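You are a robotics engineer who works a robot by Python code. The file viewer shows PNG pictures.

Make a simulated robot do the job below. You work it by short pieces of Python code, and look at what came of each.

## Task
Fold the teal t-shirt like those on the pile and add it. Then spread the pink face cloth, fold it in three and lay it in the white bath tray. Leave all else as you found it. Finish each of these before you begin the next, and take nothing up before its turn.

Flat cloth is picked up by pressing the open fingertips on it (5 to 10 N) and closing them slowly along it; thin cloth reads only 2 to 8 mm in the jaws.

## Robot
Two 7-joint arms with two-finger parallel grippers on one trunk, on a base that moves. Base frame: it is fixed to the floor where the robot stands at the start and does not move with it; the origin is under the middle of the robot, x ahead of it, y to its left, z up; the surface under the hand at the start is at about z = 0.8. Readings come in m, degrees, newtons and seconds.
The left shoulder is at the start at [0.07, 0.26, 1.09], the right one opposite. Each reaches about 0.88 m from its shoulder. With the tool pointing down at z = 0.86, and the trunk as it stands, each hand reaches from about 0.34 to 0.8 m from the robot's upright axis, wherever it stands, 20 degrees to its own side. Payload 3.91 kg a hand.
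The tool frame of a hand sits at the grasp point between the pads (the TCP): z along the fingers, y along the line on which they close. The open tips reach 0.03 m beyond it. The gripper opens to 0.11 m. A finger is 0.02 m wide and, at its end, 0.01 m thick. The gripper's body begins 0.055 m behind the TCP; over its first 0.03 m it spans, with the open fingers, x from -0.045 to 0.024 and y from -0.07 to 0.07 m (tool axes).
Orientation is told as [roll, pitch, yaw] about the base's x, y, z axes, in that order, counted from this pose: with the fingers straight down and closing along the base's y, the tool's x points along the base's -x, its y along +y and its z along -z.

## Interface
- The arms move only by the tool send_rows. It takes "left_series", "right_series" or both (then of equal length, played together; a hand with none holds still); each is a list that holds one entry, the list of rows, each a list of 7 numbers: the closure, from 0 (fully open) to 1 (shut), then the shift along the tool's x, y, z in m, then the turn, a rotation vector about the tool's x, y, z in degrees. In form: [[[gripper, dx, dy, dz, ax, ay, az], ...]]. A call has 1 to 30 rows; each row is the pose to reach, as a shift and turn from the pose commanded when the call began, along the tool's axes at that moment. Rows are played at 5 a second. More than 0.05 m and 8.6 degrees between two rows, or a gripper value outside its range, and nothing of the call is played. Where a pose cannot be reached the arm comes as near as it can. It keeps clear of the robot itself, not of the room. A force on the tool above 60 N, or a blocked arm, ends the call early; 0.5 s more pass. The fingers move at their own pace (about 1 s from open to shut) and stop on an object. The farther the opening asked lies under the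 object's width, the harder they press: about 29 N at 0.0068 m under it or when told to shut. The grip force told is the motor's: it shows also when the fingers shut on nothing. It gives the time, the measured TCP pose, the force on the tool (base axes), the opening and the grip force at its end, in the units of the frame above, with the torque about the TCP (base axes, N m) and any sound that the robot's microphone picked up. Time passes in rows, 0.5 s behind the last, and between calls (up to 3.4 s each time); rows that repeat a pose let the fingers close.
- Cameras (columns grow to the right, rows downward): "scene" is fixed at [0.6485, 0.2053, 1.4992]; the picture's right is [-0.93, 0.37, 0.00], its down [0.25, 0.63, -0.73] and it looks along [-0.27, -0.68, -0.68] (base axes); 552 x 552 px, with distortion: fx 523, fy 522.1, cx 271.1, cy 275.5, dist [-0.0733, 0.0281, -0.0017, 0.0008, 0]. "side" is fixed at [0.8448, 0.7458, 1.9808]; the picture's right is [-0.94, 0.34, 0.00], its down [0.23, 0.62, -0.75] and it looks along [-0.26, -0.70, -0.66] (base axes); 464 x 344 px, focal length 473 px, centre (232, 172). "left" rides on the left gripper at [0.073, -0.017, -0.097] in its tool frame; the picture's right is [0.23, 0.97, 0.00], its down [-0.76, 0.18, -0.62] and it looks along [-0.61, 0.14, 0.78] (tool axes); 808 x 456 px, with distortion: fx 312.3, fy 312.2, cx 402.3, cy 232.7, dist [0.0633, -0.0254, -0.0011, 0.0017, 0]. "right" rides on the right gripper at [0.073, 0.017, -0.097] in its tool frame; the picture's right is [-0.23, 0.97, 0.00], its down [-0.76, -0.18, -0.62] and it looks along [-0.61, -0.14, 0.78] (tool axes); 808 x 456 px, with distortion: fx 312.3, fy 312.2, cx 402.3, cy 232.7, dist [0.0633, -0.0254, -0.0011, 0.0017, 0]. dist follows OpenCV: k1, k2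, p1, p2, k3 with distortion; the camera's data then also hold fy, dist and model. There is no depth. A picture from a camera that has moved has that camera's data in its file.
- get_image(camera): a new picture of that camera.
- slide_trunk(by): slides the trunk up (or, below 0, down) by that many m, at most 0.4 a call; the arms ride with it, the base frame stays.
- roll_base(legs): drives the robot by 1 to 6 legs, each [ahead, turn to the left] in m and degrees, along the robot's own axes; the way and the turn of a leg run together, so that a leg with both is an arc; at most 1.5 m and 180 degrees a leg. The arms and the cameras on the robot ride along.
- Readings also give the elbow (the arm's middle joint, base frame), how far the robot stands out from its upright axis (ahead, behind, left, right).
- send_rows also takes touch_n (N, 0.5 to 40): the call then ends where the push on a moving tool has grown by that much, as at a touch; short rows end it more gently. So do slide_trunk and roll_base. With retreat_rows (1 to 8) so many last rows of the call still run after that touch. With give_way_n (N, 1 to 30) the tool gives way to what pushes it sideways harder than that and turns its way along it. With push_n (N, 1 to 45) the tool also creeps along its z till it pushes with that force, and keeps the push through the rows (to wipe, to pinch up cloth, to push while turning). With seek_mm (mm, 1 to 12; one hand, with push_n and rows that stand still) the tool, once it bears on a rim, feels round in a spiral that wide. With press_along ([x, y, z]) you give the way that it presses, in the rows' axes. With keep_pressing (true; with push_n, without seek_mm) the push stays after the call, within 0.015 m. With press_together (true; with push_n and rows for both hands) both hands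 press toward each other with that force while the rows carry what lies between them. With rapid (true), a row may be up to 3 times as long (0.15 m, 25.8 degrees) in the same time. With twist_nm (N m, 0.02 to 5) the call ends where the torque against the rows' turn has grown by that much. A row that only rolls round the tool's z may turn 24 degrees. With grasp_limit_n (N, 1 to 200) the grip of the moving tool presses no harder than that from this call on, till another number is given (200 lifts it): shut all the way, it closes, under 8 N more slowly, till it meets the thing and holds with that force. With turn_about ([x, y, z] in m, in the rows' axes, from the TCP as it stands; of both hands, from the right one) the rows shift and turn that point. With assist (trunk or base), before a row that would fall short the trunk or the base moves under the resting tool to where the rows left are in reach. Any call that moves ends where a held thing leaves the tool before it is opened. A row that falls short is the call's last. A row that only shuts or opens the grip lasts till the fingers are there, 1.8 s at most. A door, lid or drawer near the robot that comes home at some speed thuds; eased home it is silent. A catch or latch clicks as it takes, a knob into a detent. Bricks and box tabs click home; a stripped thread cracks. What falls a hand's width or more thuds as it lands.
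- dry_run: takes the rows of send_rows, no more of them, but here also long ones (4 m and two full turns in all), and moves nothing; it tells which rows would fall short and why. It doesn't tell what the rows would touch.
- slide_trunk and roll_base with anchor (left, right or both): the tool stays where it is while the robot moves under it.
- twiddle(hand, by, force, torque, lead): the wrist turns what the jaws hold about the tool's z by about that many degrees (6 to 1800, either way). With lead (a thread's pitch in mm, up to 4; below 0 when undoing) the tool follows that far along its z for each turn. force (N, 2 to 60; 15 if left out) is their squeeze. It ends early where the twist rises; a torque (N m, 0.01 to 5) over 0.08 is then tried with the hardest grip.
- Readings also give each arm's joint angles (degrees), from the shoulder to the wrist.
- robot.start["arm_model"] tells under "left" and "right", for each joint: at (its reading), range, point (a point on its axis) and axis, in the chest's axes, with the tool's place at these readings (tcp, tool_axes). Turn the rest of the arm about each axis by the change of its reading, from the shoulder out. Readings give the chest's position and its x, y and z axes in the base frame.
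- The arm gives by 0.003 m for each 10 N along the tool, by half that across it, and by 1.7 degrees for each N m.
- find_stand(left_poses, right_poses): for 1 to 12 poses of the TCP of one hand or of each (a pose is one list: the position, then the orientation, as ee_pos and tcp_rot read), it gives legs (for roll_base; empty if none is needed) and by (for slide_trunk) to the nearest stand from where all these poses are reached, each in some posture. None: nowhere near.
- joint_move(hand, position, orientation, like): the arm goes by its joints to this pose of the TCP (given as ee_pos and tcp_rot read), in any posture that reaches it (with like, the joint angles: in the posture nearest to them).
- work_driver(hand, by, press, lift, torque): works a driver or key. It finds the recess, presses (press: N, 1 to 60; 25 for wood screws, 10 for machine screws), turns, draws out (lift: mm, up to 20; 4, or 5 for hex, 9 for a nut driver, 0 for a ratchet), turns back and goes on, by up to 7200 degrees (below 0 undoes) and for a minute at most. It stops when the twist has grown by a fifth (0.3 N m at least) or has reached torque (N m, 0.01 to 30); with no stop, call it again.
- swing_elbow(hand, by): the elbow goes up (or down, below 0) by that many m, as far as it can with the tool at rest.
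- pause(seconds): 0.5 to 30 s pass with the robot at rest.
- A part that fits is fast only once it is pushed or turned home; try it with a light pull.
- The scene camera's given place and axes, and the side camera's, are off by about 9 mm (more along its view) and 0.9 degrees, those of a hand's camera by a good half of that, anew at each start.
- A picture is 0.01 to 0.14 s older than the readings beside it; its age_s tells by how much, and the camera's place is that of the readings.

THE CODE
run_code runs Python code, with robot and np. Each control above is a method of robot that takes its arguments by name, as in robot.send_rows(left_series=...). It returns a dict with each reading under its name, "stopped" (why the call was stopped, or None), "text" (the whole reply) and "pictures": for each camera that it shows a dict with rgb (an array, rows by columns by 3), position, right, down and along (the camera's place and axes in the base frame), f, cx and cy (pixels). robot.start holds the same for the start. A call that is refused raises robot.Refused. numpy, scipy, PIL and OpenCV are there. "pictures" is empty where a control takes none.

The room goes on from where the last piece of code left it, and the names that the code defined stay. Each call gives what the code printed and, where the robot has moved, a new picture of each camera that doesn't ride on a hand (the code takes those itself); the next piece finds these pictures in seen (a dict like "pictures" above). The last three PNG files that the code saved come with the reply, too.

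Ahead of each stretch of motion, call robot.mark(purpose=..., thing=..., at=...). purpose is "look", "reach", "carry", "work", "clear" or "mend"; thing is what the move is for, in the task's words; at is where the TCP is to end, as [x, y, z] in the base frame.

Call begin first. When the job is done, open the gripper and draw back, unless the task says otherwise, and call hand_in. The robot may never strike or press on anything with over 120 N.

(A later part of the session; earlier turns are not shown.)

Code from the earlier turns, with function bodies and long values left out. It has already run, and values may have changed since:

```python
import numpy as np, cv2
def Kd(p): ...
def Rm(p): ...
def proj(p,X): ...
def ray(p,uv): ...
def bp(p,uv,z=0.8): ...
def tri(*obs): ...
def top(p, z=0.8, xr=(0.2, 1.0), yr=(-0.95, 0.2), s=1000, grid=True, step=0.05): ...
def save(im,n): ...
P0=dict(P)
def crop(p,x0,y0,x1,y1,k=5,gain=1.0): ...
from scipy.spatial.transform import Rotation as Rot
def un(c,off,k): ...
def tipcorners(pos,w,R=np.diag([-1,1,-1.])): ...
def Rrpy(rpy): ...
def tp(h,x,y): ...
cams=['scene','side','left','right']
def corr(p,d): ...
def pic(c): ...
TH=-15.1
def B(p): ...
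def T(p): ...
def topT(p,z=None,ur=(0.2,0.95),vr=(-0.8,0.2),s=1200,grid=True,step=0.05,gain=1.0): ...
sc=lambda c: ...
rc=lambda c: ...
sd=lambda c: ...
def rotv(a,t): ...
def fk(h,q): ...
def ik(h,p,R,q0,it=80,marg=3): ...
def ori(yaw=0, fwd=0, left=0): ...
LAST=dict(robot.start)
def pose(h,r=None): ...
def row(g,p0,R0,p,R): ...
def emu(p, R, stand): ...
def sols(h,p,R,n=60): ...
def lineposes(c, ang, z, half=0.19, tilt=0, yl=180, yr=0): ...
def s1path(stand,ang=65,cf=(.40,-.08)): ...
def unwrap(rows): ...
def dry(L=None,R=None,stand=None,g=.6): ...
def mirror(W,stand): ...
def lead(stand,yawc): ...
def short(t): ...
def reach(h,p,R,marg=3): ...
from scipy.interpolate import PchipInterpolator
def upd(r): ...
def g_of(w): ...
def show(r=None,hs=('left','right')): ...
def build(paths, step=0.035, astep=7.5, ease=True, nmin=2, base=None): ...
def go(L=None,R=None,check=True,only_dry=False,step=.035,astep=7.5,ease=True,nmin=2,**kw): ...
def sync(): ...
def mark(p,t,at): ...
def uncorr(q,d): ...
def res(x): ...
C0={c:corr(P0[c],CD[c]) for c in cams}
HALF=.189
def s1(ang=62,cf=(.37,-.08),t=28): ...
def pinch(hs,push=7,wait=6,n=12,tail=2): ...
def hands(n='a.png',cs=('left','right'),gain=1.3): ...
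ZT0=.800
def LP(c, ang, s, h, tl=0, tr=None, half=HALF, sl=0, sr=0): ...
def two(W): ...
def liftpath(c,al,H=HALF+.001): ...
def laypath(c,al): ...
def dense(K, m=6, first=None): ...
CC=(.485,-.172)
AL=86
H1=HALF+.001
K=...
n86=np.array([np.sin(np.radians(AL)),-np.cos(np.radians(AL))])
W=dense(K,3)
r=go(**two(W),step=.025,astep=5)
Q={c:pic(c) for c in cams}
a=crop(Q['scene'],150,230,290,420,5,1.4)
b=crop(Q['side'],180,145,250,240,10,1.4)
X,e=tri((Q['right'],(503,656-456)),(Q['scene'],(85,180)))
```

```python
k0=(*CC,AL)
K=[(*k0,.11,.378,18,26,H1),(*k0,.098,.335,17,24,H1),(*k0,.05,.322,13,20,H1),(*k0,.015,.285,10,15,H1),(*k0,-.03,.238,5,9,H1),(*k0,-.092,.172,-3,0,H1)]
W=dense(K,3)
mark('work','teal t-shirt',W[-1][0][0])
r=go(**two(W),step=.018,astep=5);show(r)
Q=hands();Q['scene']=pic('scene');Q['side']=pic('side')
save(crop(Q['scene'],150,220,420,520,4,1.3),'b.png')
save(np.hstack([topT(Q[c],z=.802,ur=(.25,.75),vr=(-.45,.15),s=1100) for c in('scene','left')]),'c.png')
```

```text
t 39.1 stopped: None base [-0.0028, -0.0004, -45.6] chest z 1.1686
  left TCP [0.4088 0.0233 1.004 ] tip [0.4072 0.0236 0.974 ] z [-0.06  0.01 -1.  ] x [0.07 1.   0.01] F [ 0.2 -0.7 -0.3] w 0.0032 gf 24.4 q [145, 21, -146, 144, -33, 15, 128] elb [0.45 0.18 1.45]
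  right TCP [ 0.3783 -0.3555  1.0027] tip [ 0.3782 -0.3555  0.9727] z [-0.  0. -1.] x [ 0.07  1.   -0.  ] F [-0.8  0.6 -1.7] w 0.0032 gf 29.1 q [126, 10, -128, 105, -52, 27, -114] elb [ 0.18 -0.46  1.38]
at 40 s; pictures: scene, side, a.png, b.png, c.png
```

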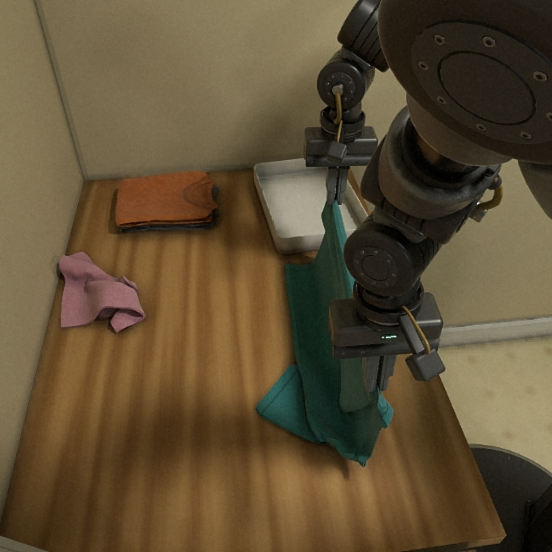

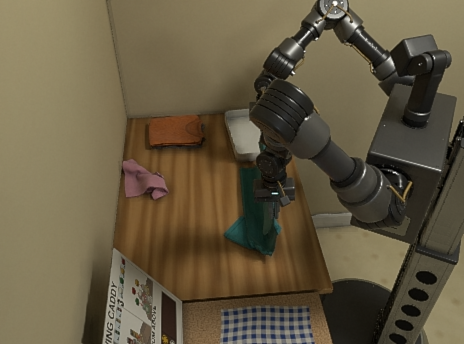

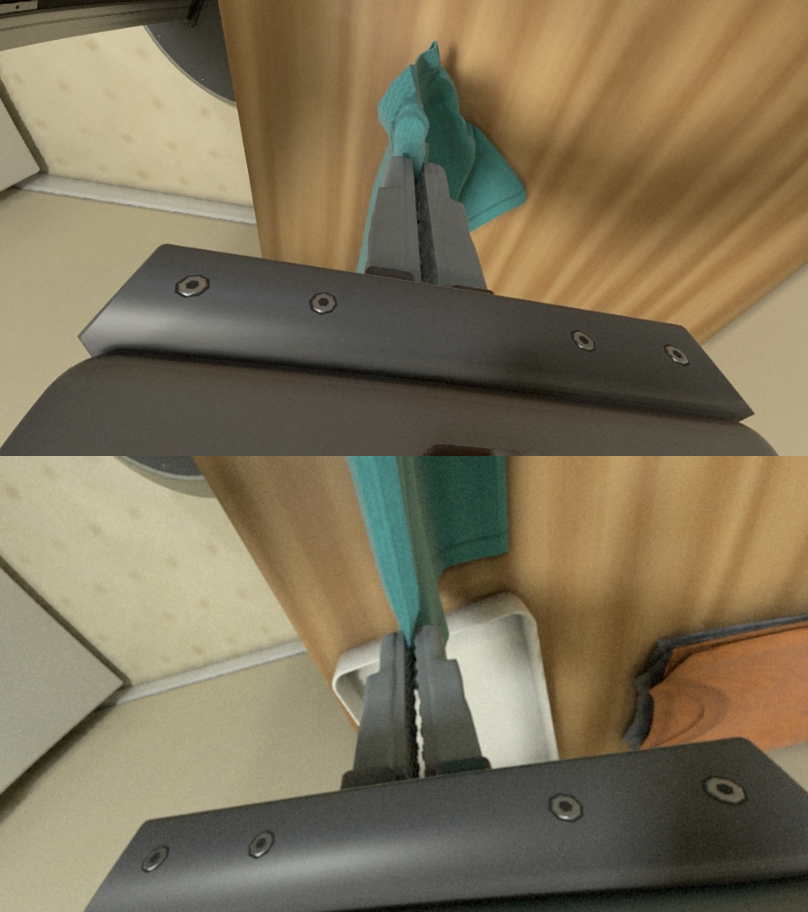

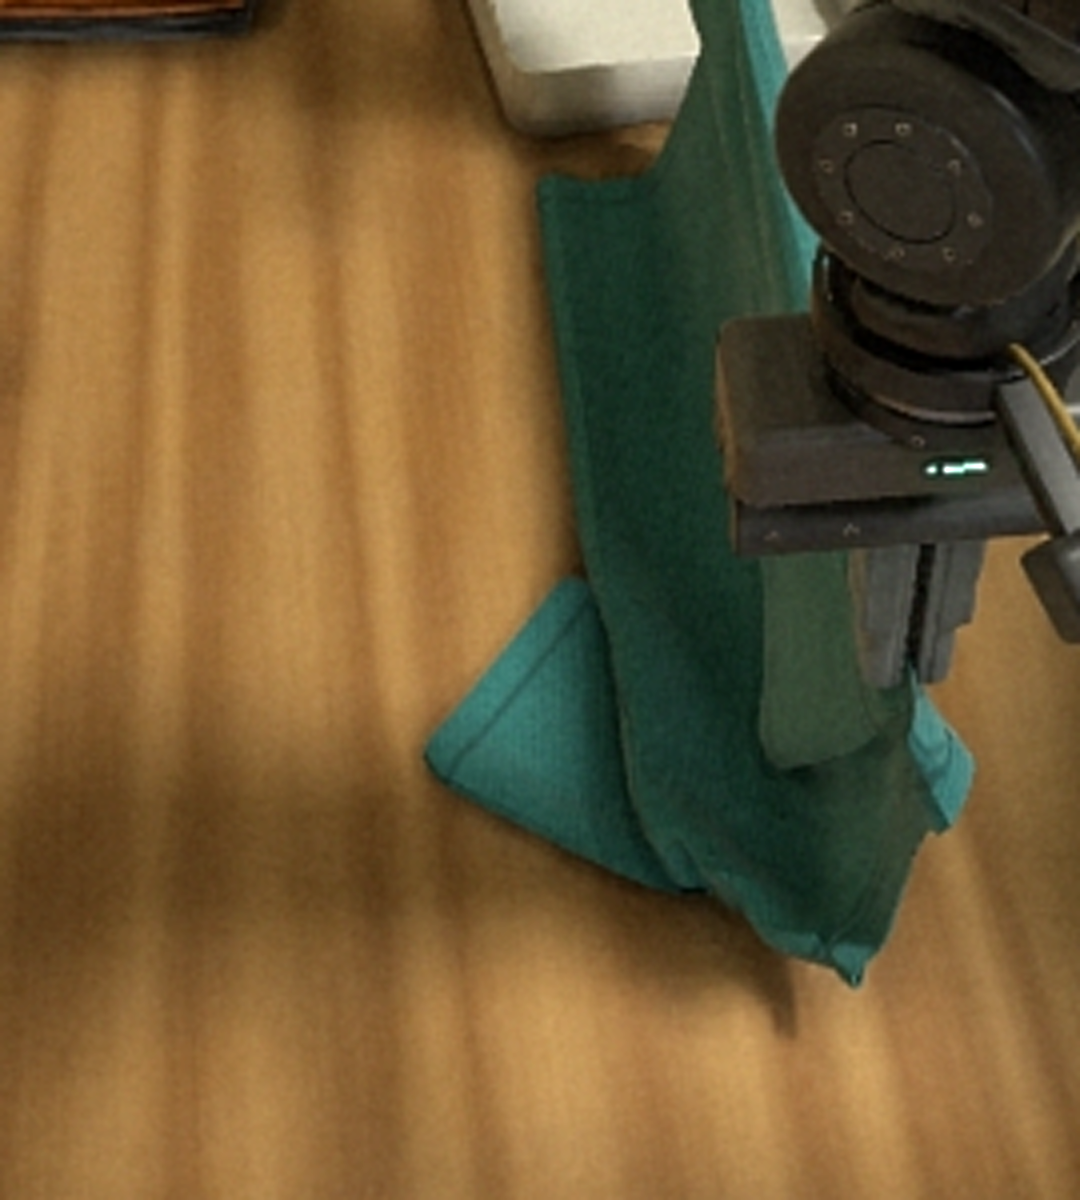

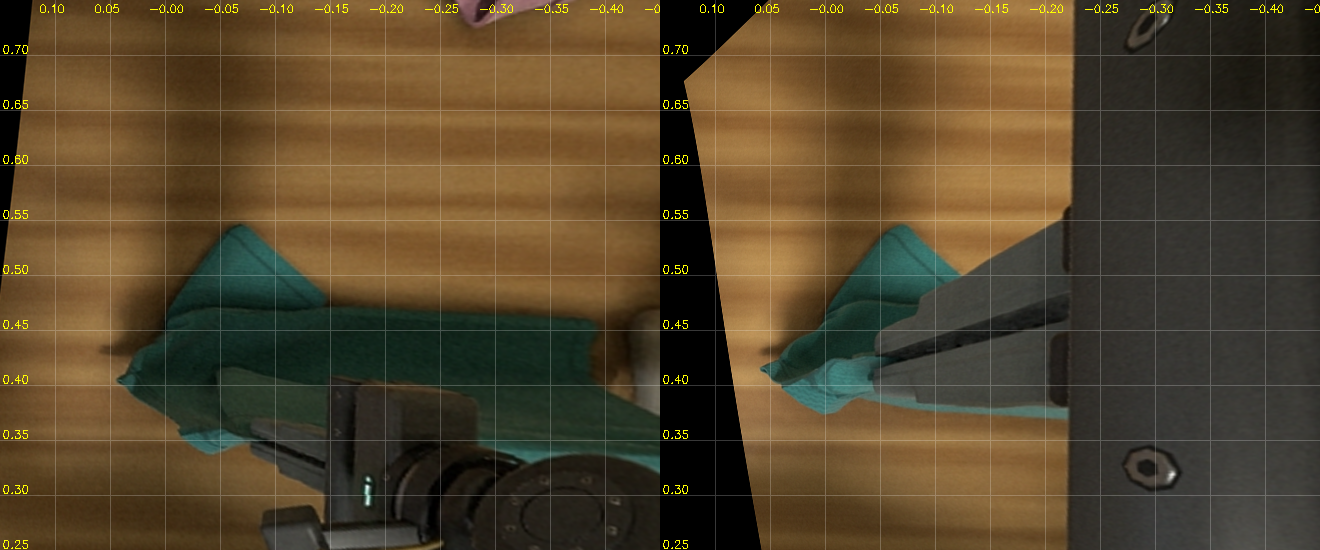

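```python
K=[(*k0,-.092,.172,-3,0,H1),(*k0,-.052,.235,0,3,H1),(*k0,-.040,.262,0,4,H1),(*k0,-.072,.232,-6,1,H1),(*k0,-.117,.178,-14,-4,H1)]
W=dense(K,3)
mark('mend','teal t-shirt',W[-1][0][0])
r=go(**two(W),step=.016,astep=5);show(r)
Q=hands();Q['scene']=pic('scene');Q['side']=pic('side')
save(crop(Q['scene'],170,220,440,520,4,1.3),'b.png')
save(np.hstack([topT(Q[c],z=.802,ur=(.25,.75),vr=(-.45,.15),s=1100) for c in('scene','left')]),'c.png')
```

```text
t 44.2 stopped: None base [-0.0028, -0.0004, -45.6] chest z 1.1695
  left TCP [0.3878 0.0257 1.0088] tip [0.3805 0.0264 0.9797] z [-0.24  0.02 -0.97] x [0.07 1.   0.01] F [ 0.1 -0.7 -0.4] w 0.0032 gf 24.2 q [132, 35, -125, 142, -50, 26, 129] elb [0.51 0.23 1.37]
  right TCP [ 0.3549 -0.354   1.0084] tip [ 0.3527 -0.3538  0.9785] z [-0.07  0.01 -1.  ] x [0.07 1.   0.  ] F [-0.5  0.7 -1.3] w 0.0032 gf 29.5 q [128, 11, -128, 108, -52, 30, -113] elb [ 0.17 -0.46  1.38]
at 44 s; pictures: scene, side, a.png, b.png, c.png
```

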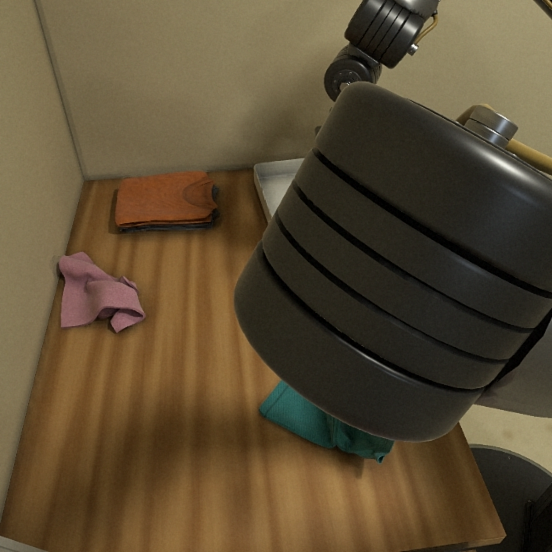

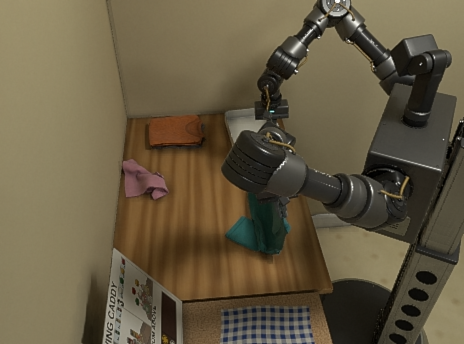

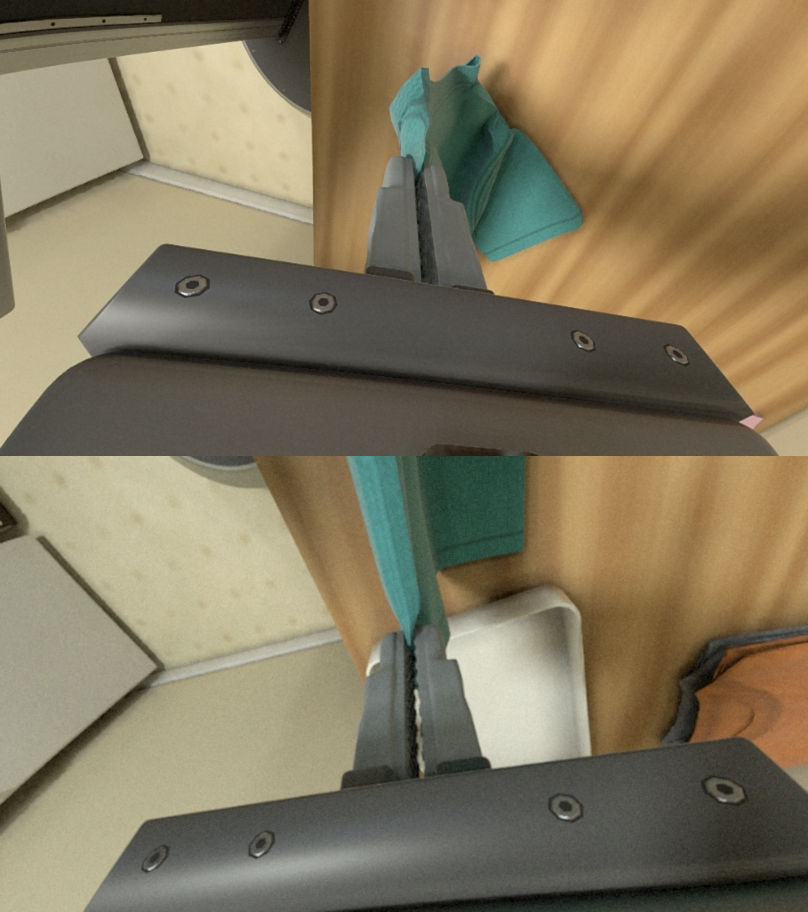

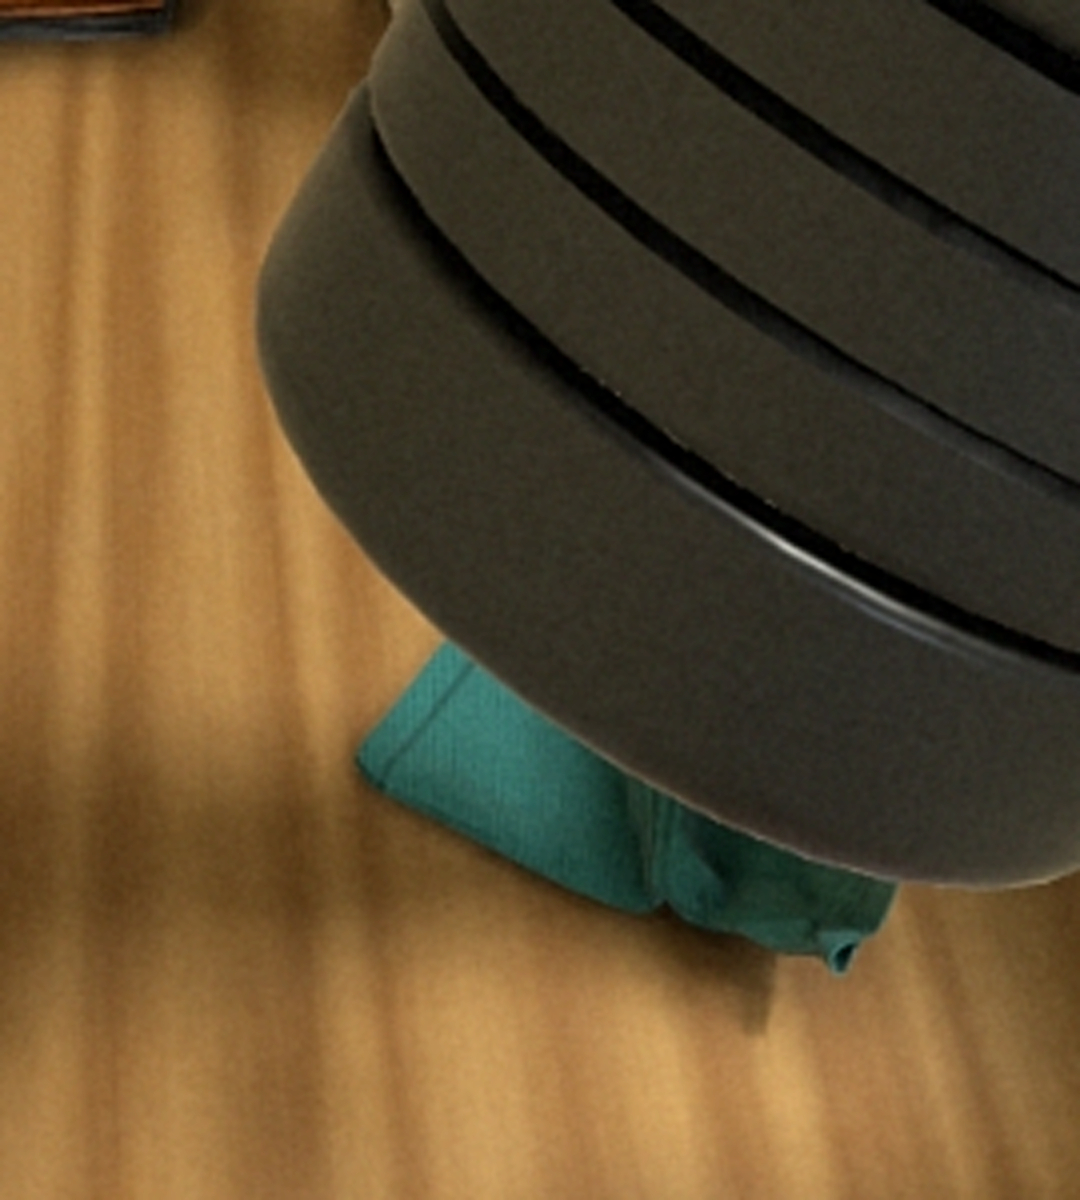

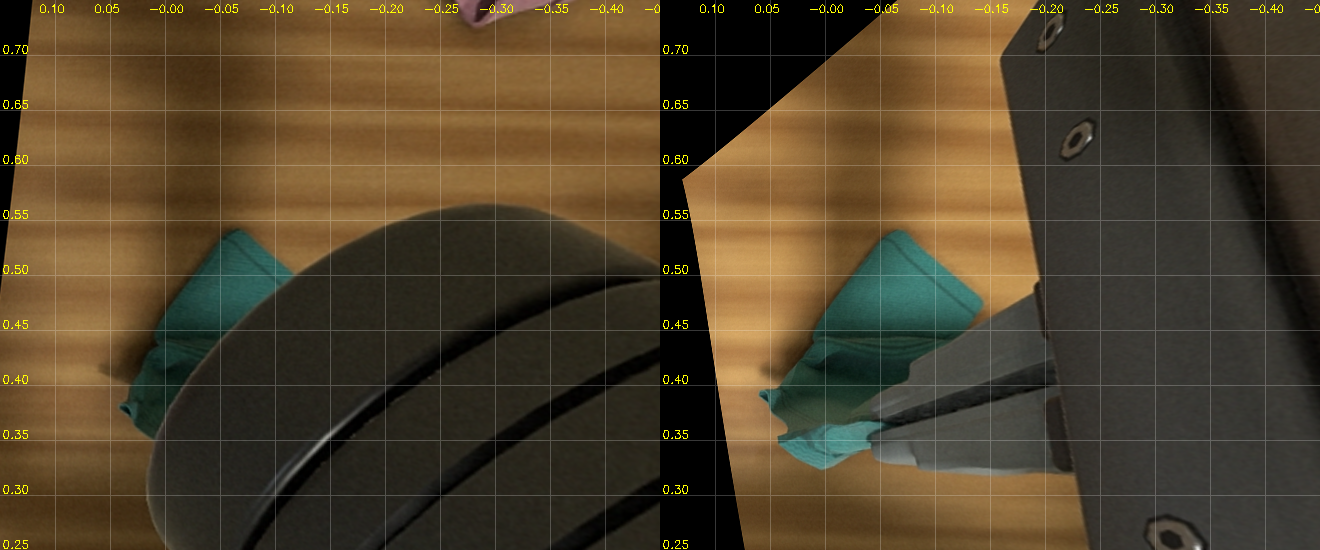

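```python
n3=np.r_[n86,0];d3=np.array([-n86[1],n86[0],0]);C3=np.r_[CC,0]
sd_=lambda X:np.c_[(X-C3)@n3,(X-C3)@d3].round(4)
print(sd_(T(bp(Q['right'],[(524,96),(525,2),(445,112)],.803))))
print(sd_(T(bp(Q['left'],[(583,217),(493,261),(478,250),(516,128)],.803))))
save(crop(Q['left'],370,40,610,280,4,1.5),'a.png')
save(crop(Q['side'],200,180,320,270,9,1.5),'b.png')
```

```text
[[-0.035  -0.2187]
 [-0.0352 -0.1529]
 [-0.1026 -0.217 ]]
[[ 0.0448  0.1179]
 [-0.0111  0.0288]
 [-0.0331  0.0371]
 [-0.0542  0.1803]]
at 44 s; pictures: a.png, b.png
```

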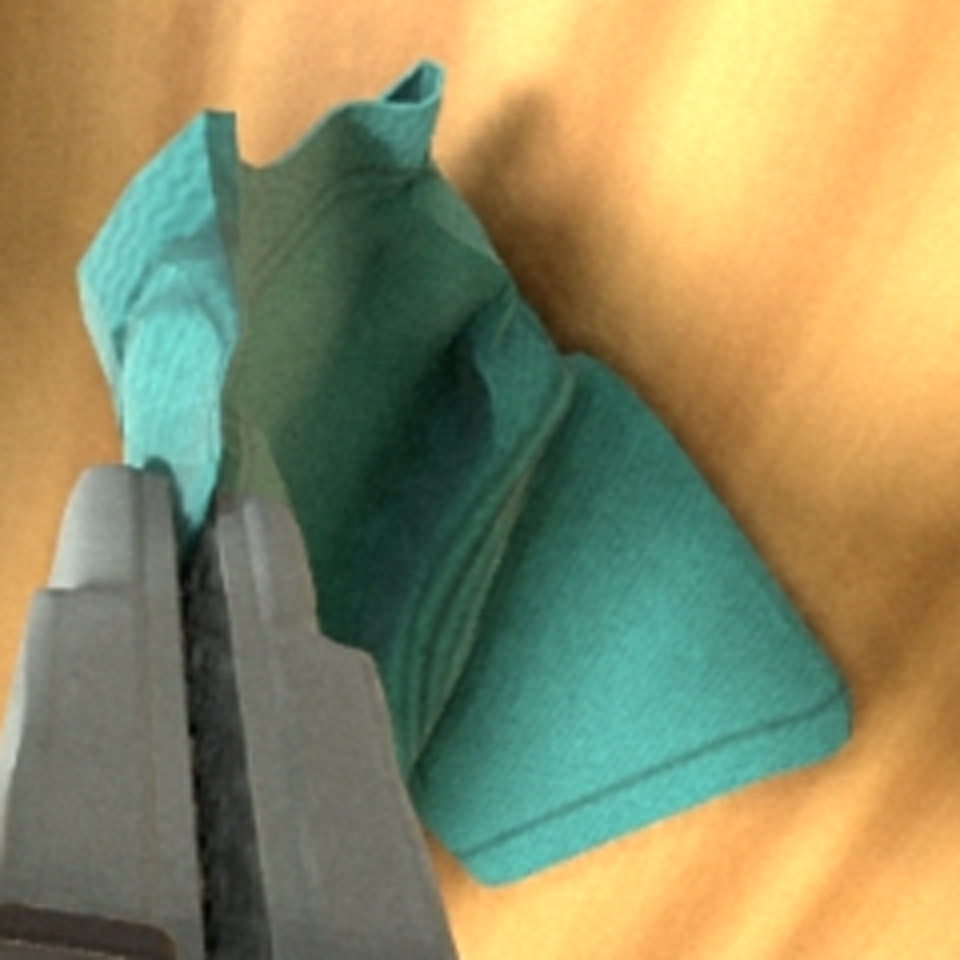

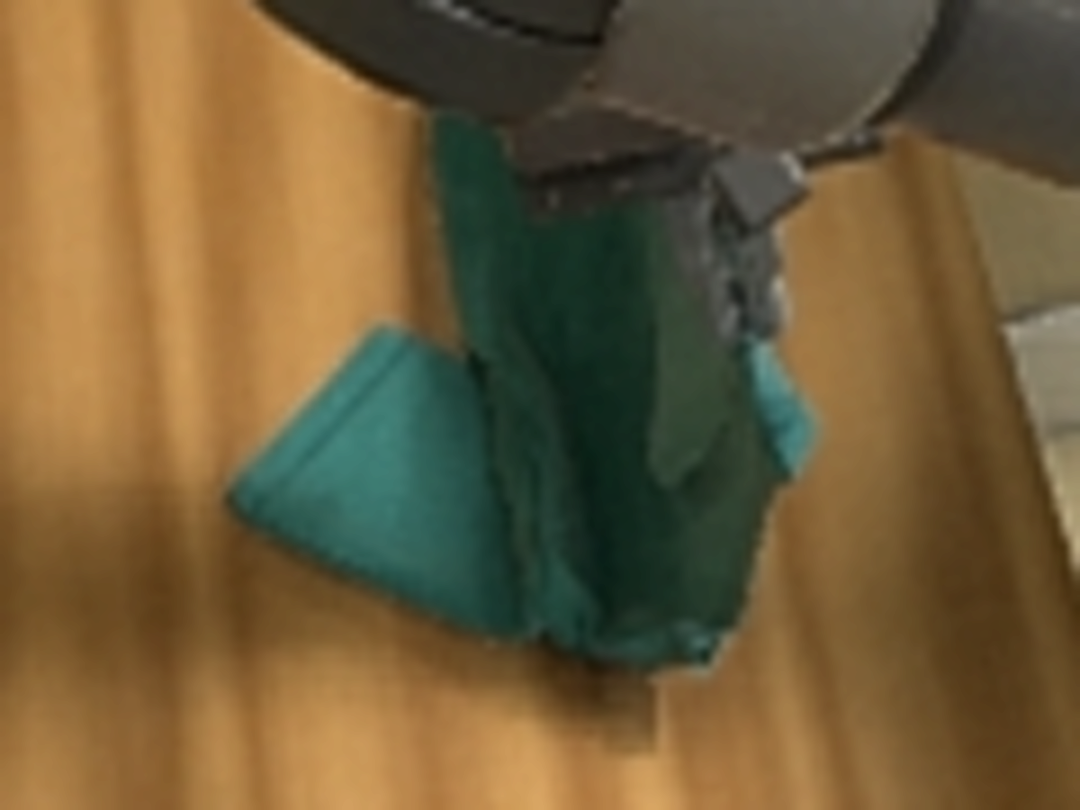

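```python
K=[(*k0,-.117,.178,-14,-4,H1),(*k0,-.104,.162,-14,-4,H1),(*k0,-.06,.124,-14,-4,H1),(*k0,0,.066,-14,-4,H1),(*k0,.038,.026,-14,-3,H1),(*k0,.053,.011,-14,-2,H1)]
W=dense(K,3)
mark('work','teal t-shirt',W[-1][0][0])
r=go(**two(W),step=.014,astep=5);show(r)
Q=hands();Q['scene']=pic('scene');Q['side']=pic('side')
save(crop(Q['scene'],170,220,440,520,4,1.3),'b.png')
save(np.hstack([topT(Q[c],z=.805,ur=(.25,.75),vr=(-.45,.15),s=1100) for c in('scene','side')]),'c.png')
```

```text
t 49.0 stopped: None base [-0.0028, -0.0004, -45.6] chest z 1.1702
  left TCP [0.5579 0.0144 0.8418] tip [0.5508 0.015  0.8127] z [-0.24  0.02 -0.97] x [0.07 1.   0.  ] F [-0.3 -0.8  0. ] w 0.0032 gf 24.4 q [101, 38, -124, 101, -62, 17, 88] elb [0.57 0.21 1.21]
  right TCP [ 0.5241 -0.3656  0.8417] tip [ 0.5231 -0.3656  0.8117] z [-0.03  0.   -1.  ] x [ 0.07  1.   -0.  ] F [-1.2  0.2 -0.7] w 0.0032 gf 29.0 q [96, -11, -135, 48, -58, 35, -140] elb [ 0.29 -0.37  1.19]
at 49 s; pictures: scene, side, a.png, b.png, c.png
```

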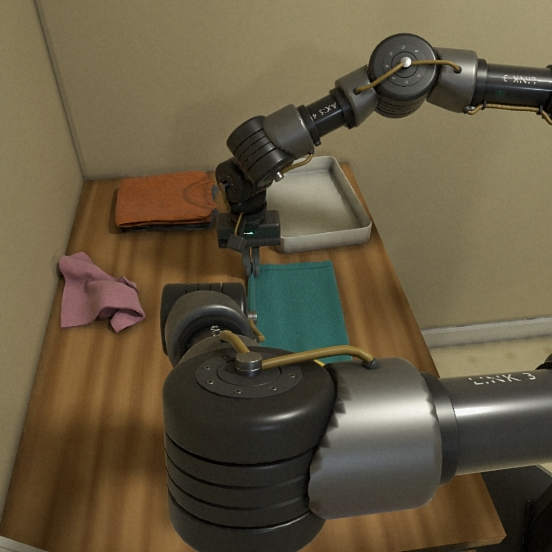

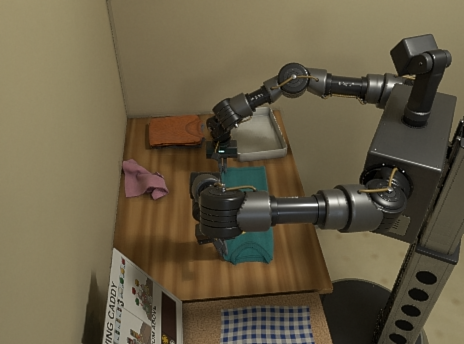

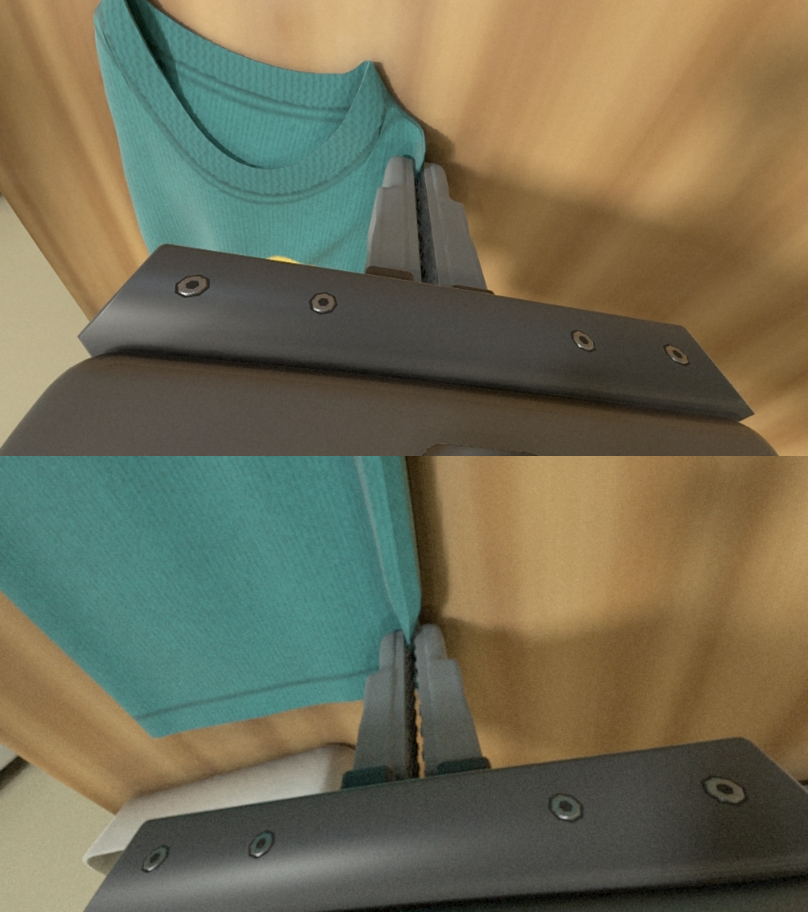

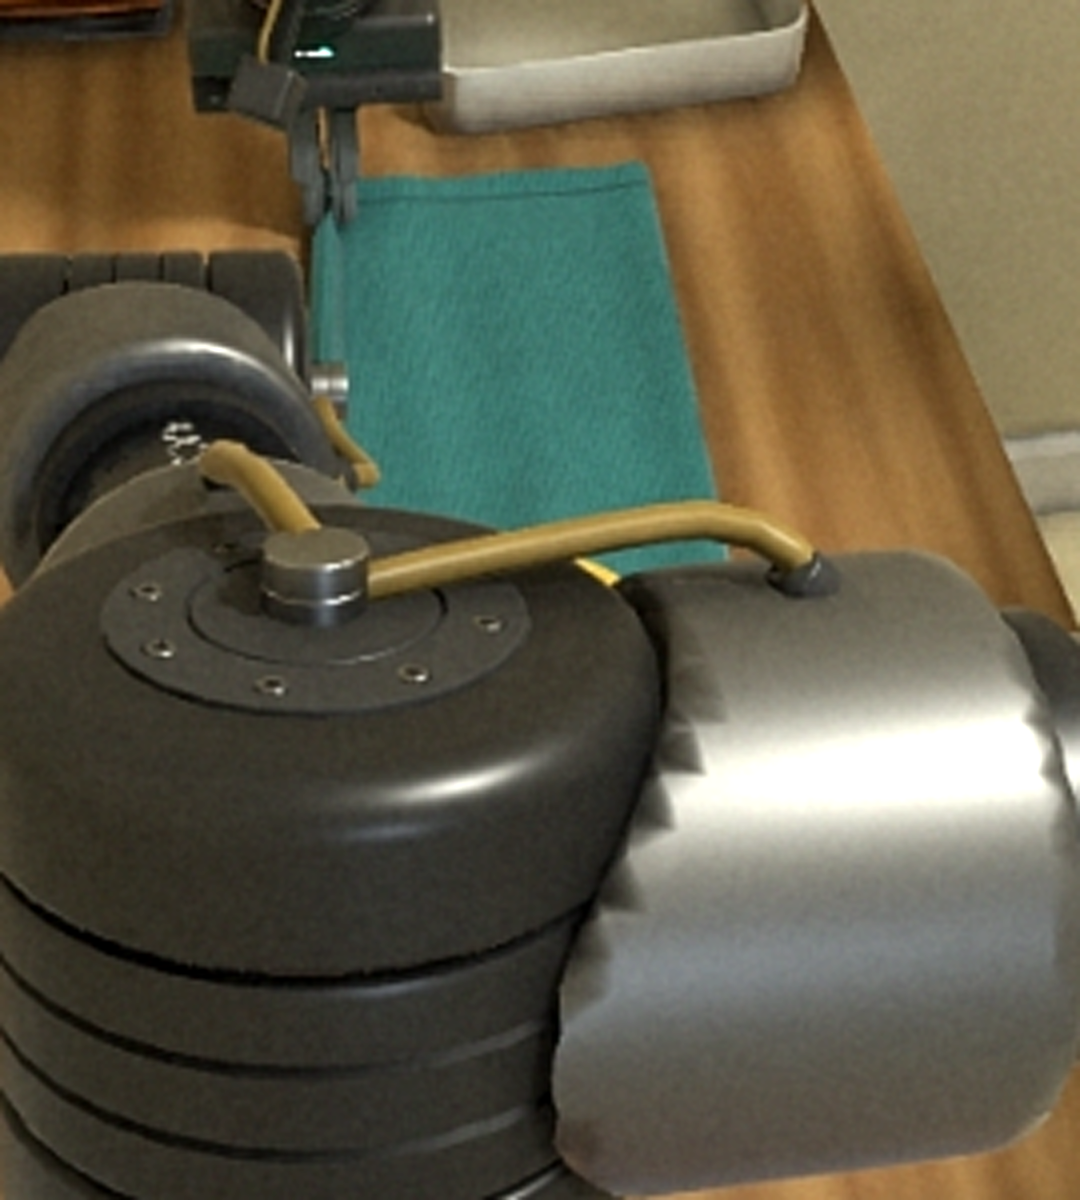

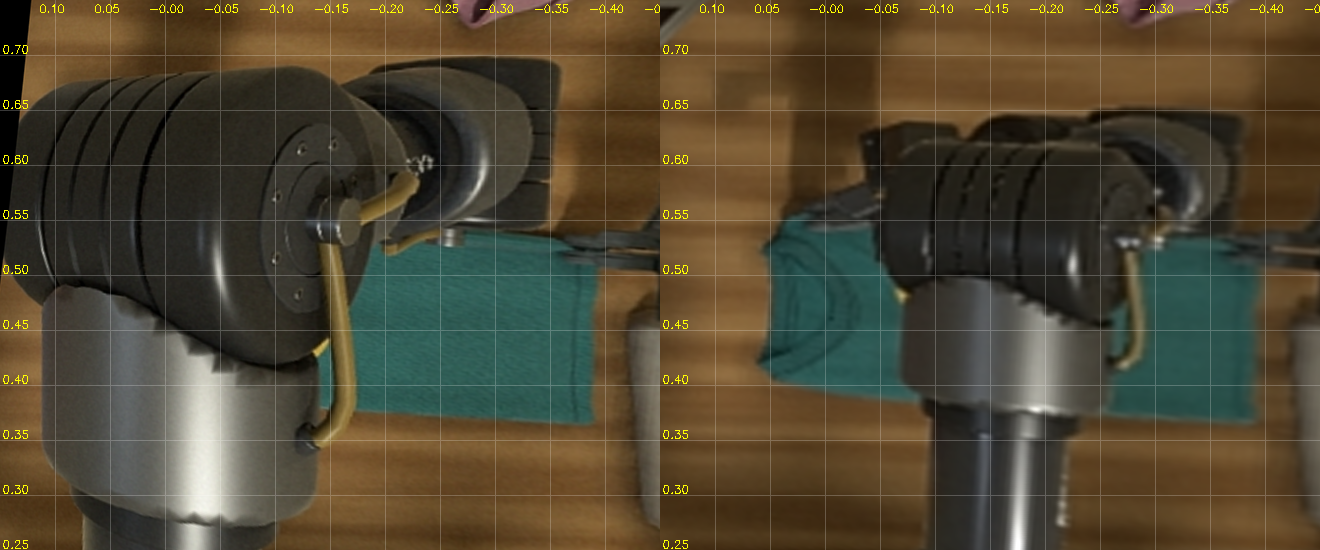

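```python
for nm,a,b in [('Lcollar',(103,-2),(232,262)),('Rcollar',(370,61),(223.5,258))]:
    pass
for z in (.806,.815,.825):
    print(z,sd_(T(bp(Q['left'],[(150,248),(128,190),(113,120),(97,35),(370,61),(424,127)],z))).tolist())
print(sd_(T(bp(Q['right'],[(157,737-456),(0,590-456),(415,2),(365,697-456)],.805))))
save(crop(Q['side'],205,160,295,275,9,1.5),'b.png')
```

```text
0.806 [[-0.1181, 0.0666], [-0.1194, 0.1161], [-0.1129, 0.1633], [-0.1063, 0.2053], [0.0223, 0.2309], [0.0505, 0.2127]]
0.815 [[-0.1063, 0.0792], [-0.1076, 0.1254], [-0.1015, 0.1695], [-0.0953, 0.2088], [0.0249, 0.2327], [0.0513, 0.2157]]
0.825 [[-0.0932, 0.0931], [-0.0944, 0.1357], [-0.0888, 0.1764], [-0.083, 0.2126], [0.0278, 0.2347], [0.0521, 0.219]]
[[-0.1131 -0.2226]
 [-0.1146 -0.129 ]
 [ 0.0672 -0.125 ]
 [ 0.0201 -0.2179]]
at 49 s; pictures: b.png
```

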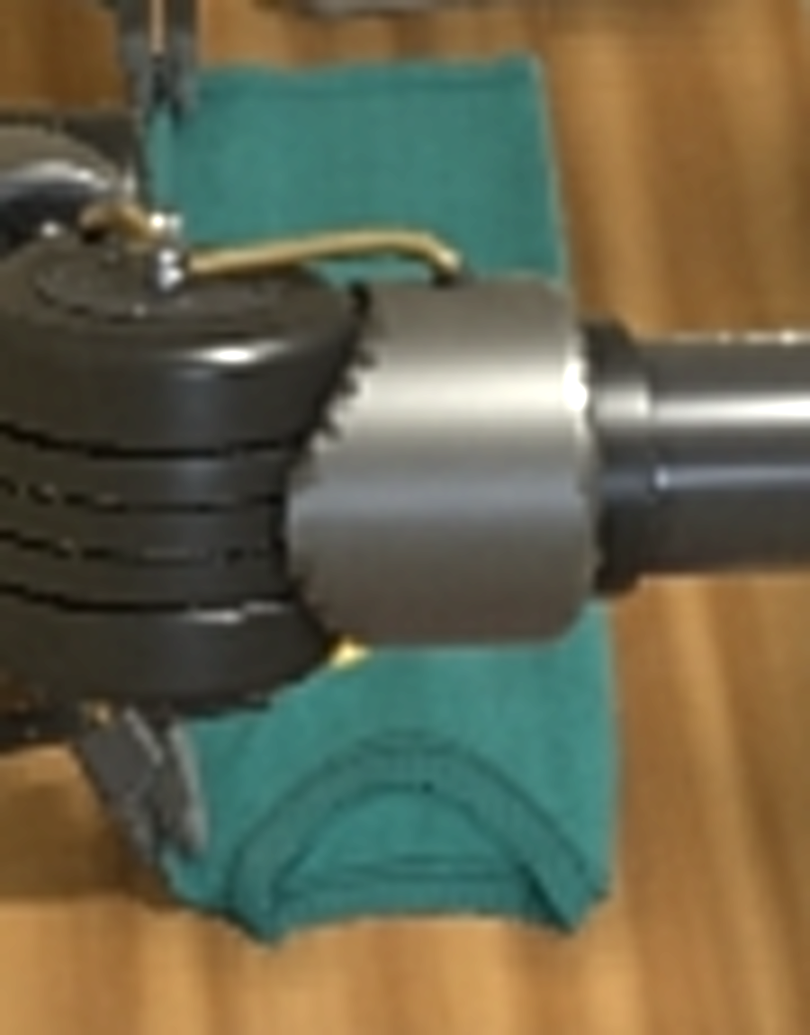

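```python
def campose(h,p,R):
    s=1 if h=='left' else -1
    q=dict(P0[h]);q['position']=B(np.asarray(p)+R@np.array([.073,-.017*s,-.097]))
    q['right']=B(R@np.array([.23*s,.97,0]));q['down']=B(R@np.array([-.76,.18*s,-.62]));q['along']=B(R@np.array([-.61,.14*s,.78]))
    return q
G=np.array([(u,v,z) for u in(.28,.36,.44) for v in(-.46,-.3,-.15,0,.08) for z in(0,.15,.3)])
best=[]
for yaw in (90,120,150,176):
  for fw in (0,15,30,45):
    for lf in (0,15,30):
      for p in [(.15,-.45,.92),(.17,-.5,.92),(.12,-.5,.92)]:
        R=ori(yaw,fw,lf);q=campose('right',p,R);uv=proj(q,B(G));o=T(q['position'])
        ue=o[0]+(G[:,0]-o[0])*(o[2]-.74)/(o[2]-G[:,2])
        vis=(uv[:,0]>0)&(uv[:,0]<808)&(uv[:,1]>0)&(uv[:,1]<290)&(ue<.245)
        best.append((vis.mean().round(2),yaw,fw,lf,p))
for y in (90,120,150,176): print(sorted([b for b in best if b[1]==y],key=lambda b:-b[0]+.002*(b[2]+b[3]))[:3])
# chest underside
q=C0['side']
for nm,uv in [('bottom front left',(1204,815)),('bottom front right',(1011,567)),('top front right',(1049,369))]:
    v=ray(q,un(uv,(0,0),3))[0];o=q['position']
    print(nm,[(o+v*(x-o[0])/v[0]).round(3).tolist() for x in(.10,.13,.16)])
print(tri((C0['side'],un((1011,567),(0,0),3)),(C0['scene'],un((983,617),(0,0),2))))
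```

```text
[(np.float64(1.0), 90, 0, 0, (0.12, -0.5, 0.92)), (np.float64(1.0), 90, 15, 0, (0.12, -0.5, 0.92)), (np.float64(0.98), 90, 15, 0, (0.15, -0.45, 0.92))]
[(np.float64(1.0), 120, 15, 0, (0.12, -0.5, 0.92)), (np.float64(1.0), 120, 30, 0, (0.15, -0.45, 0.92)), (np.float64(1.0), 120, 30, 0, (0.12, -0.5, 0.92))]
[(np.float64(1.0), 150, 45, 0, (0.12, -0.5, 0.92)), (np.float64(1.0), 150, 45, 15, (0.12, -0.5, 0.92)), (np.float64(0.96), 150, 30, 15, (0.12, -0.5, 0.92))]
[(np.float64(1.0), 176, 45, 0, (0.12, -0.5, 0.92)), (np.float64(1.0), 176, 45, 15, (0.12, -0.5, 0.92)), (np.float64(1.0), 176, 45, 30, (0.12, -0.5, 0.92))]
bottom front left [[0.1, 0.153, 0.871], [0.13, 0.177, 0.916], [0.16, 0.201, 0.961]]
bottom front right [[0.1, -0.211, 0.871], [0.13, -0.172, 0.915], [0.16, -0.133, 0.96]]
top front right [[0.1, -0.217, 1.141], [0.13, -0.178, 1.175], [0.16, -0.139, 1.209]]
(array([ 0.12826012, -0.1744738 ,  0.91072346]), [0.0013697435439928175, 0.001369743543992981])
at 49 s; pictures: none, as the robot has not moved
```

```python
a1=LP(CC,AL,.060,.014,-14,-2,H1);a2=LP(CC,AL,.068,.026,-12,-1,H1);a3=LP(CC,AL,.066,.08,-6,0,H1)
g1,g2=g_of(.018),g_of(.042)
Lw=[(*a1[0],g1),(*a2[0],g_of(.034)),(*a3[0],g2)];Rw=[(*a1[1],g1),(*a2[1],g_of(.034)),(*a3[1],g2)]
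Lw2=[((.575,-.02,.97),ori(240),g2),((.58,-.06,1.0),ori(205),g2),((.585,-.08,1.0),ori(180),g2)]
Rw2=[((.44,-.41,.97),ori(235,8),g2),((.27,-.47,.97),ori(190,25),g2),((.12,-.50,.94),ori(150,40),g2)]
go(L=Lw+Lw2,R=Rw+Rw2,only_dry=True)
```

```text
rows 25 DRY: right hand would fall short: row 20, 21, 22, 23, 24, 25 (row 20: joint 4 at its end ; short by 0.006 m and 2.0 degrees; the last pose is in reach with the trunk moved by 0.05 m; )
at 49 s; pictures: scene, side
```

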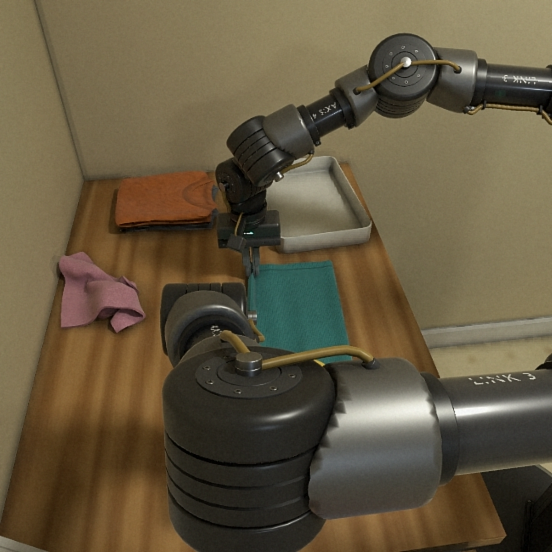

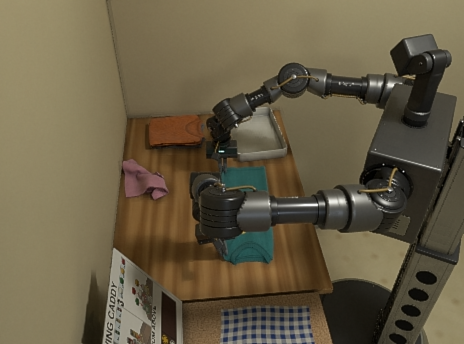

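```python
def chest(p,R,stand=None):
    if stand is None:
        x,y,h0=LAST['robot x, y, heading'];c=T(LAST['chest position']);hd=h0-TH
    else: c=np.array([stand[0],stand[1],1.09+stand[3]]);hd=stand[2]
    Rz=Rot.from_euler('z',hd,degrees=True).as_matrix()
    return Rz.T@(np.asarray(p)-c),Rz.T@R,Rz,c
def trace(h,W,stand=None,q=None):
    q=np.array(LAST[h+'_joint angles'] if q is None else q,float)
    for w in W:
        pc,Rc,Rz,c=chest(w[0],w[1],stand);q,e=ik(h,pc,Rc,q,marg=1)
        pts=fk(h,q)[2]@Rz.T+c
        print(np.round(w[0],3),'e %.3f'%e,q.round().astype(int).tolist(),'elb',pts[3].round(2),'J5',pts[4].round(2),'J6',pts[5].round(2))
    return q
Rw2=[((.44,-.41,.96),ori(225,0),g2),((.28,-.47,.96),ori(165,3),g2),((.125,-.50,.93),ori(108,6),g2)]
go(L=Lw+Lw2,R=Rw+Rw2,only_dry=True);trace('right',Rw+Rw2);
```

```text
rows 31 DRY: every row is in reach
[ 0.533 -0.366  0.844] e 0.000 [95, -13, -138, 42, -58, 39, -142] elb [ 0.3  -0.35  1.18] J5 [ 0.51 -0.33  1.09] J6 [ 0.54 -0.37  1.03]
[ 0.54  -0.366  0.856] e 0.000 [96, -14, -138, 42, -57, 40, -142] elb [ 0.3  -0.35  1.19] J5 [ 0.52 -0.33  1.11] J6 [ 0.54 -0.37  1.05]
[ 0.538 -0.366  0.91 ] e 0.000 [103, -11, -133, 48, -61, 39, -142] elb [ 0.29 -0.36  1.23] J5 [ 0.51 -0.33  1.16] J6 [ 0.54 -0.37  1.1 ]
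[ 0.44 -0.41  0.96] e 0.000 [107, 12, -111, 80, -75, 19, -98] elb [ 0.22 -0.49  1.27] J5 [ 0.42 -0.39  1.22] J6 [ 0.44 -0.41  1.15]
[ 0.28 -0.47  0.96] e 0.000 [106, 40, -102, 117, -81, 8, -29] elb [ 0.07 -0.6   1.25] J5 [ 0.26 -0.46  1.23] J6 [ 0.27 -0.47  1.15]
[ 0.125 -0.5    0.93 ] e 0.000 [105, 67, -103, 141, -82, 0, 26] elb [-0.09 -0.64  1.21] J5 [ 0.1 -0.5  1.2] J6 [ 0.11 -0.5   1.12]
at 49 s; pictures: scene, side
```

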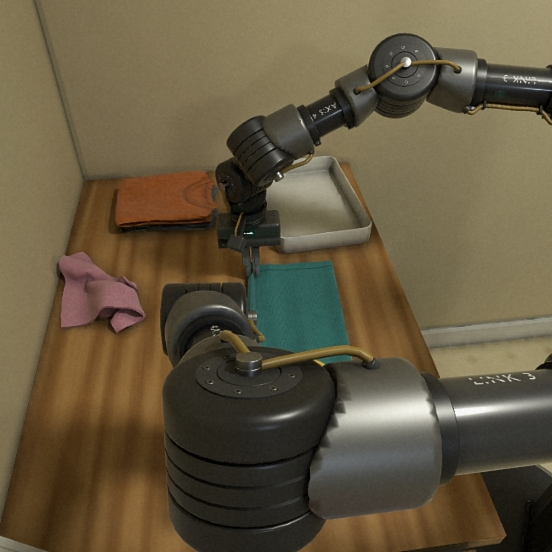

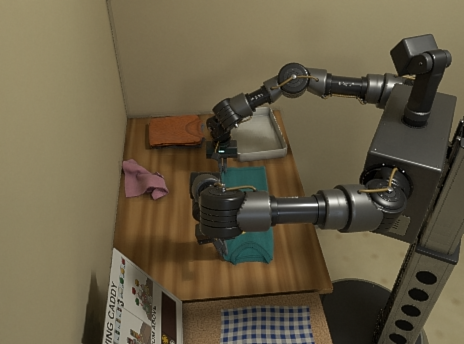

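```python
mark('clear','teal t-shirt',Lw[-1][0])
r=go(L=Lw,R=Rw,step=.012,ease=False)
mark('look','room under the table for the base',Rw2[-1][0])
r=go(L=Lw2,R=Rw2,step=.04,astep=8.4,ease=False);show(r)
Q=hands(gain=1.7);Q['scene']=pic('scene');Q['side']=pic('side')
save(np.hstack([topT(Q[c],z=.805,ur=(.25,.75),vr=(-.45,.15),s=1100) for c in('scene','left')]),'c.png')
save(topT(Q['right'],z=0,ur=(-.3,1.0),vr=(-.8,.6),s=600,step=.1,gain=1.8),'b.png')
```

```text
t 55.8 stopped: None base [-0.0028, -0.0004, -45.6] chest z 1.1691
  left TCP [ 0.584  -0.0794  1.0012] tip [ 0.584  -0.0793  0.9712] z [-0.  0. -1.] x [ 1.  0. -0.] F [ 0.1 -0.7  0.1] w 0.0416 gf 0.1 q [122, 24, -126, 100, -64, 25, 12] elb [0.53 0.15 1.34]
  right TCP [ 0.1236 -0.499   0.9304] tip [ 0.1267 -0.4991  0.9006] z [ 0.1  -0.   -0.99] x [ 0.31 -0.95  0.03] F [-1.7  0.3 -2.6] w 0.0414 gf 0.1 q [120, 65, -123, 142, -73, -1, 26] elb [-0.09 -0.63  1.25]
at 56 s; pictures: scene, side, a.png, c.png, b.png
```

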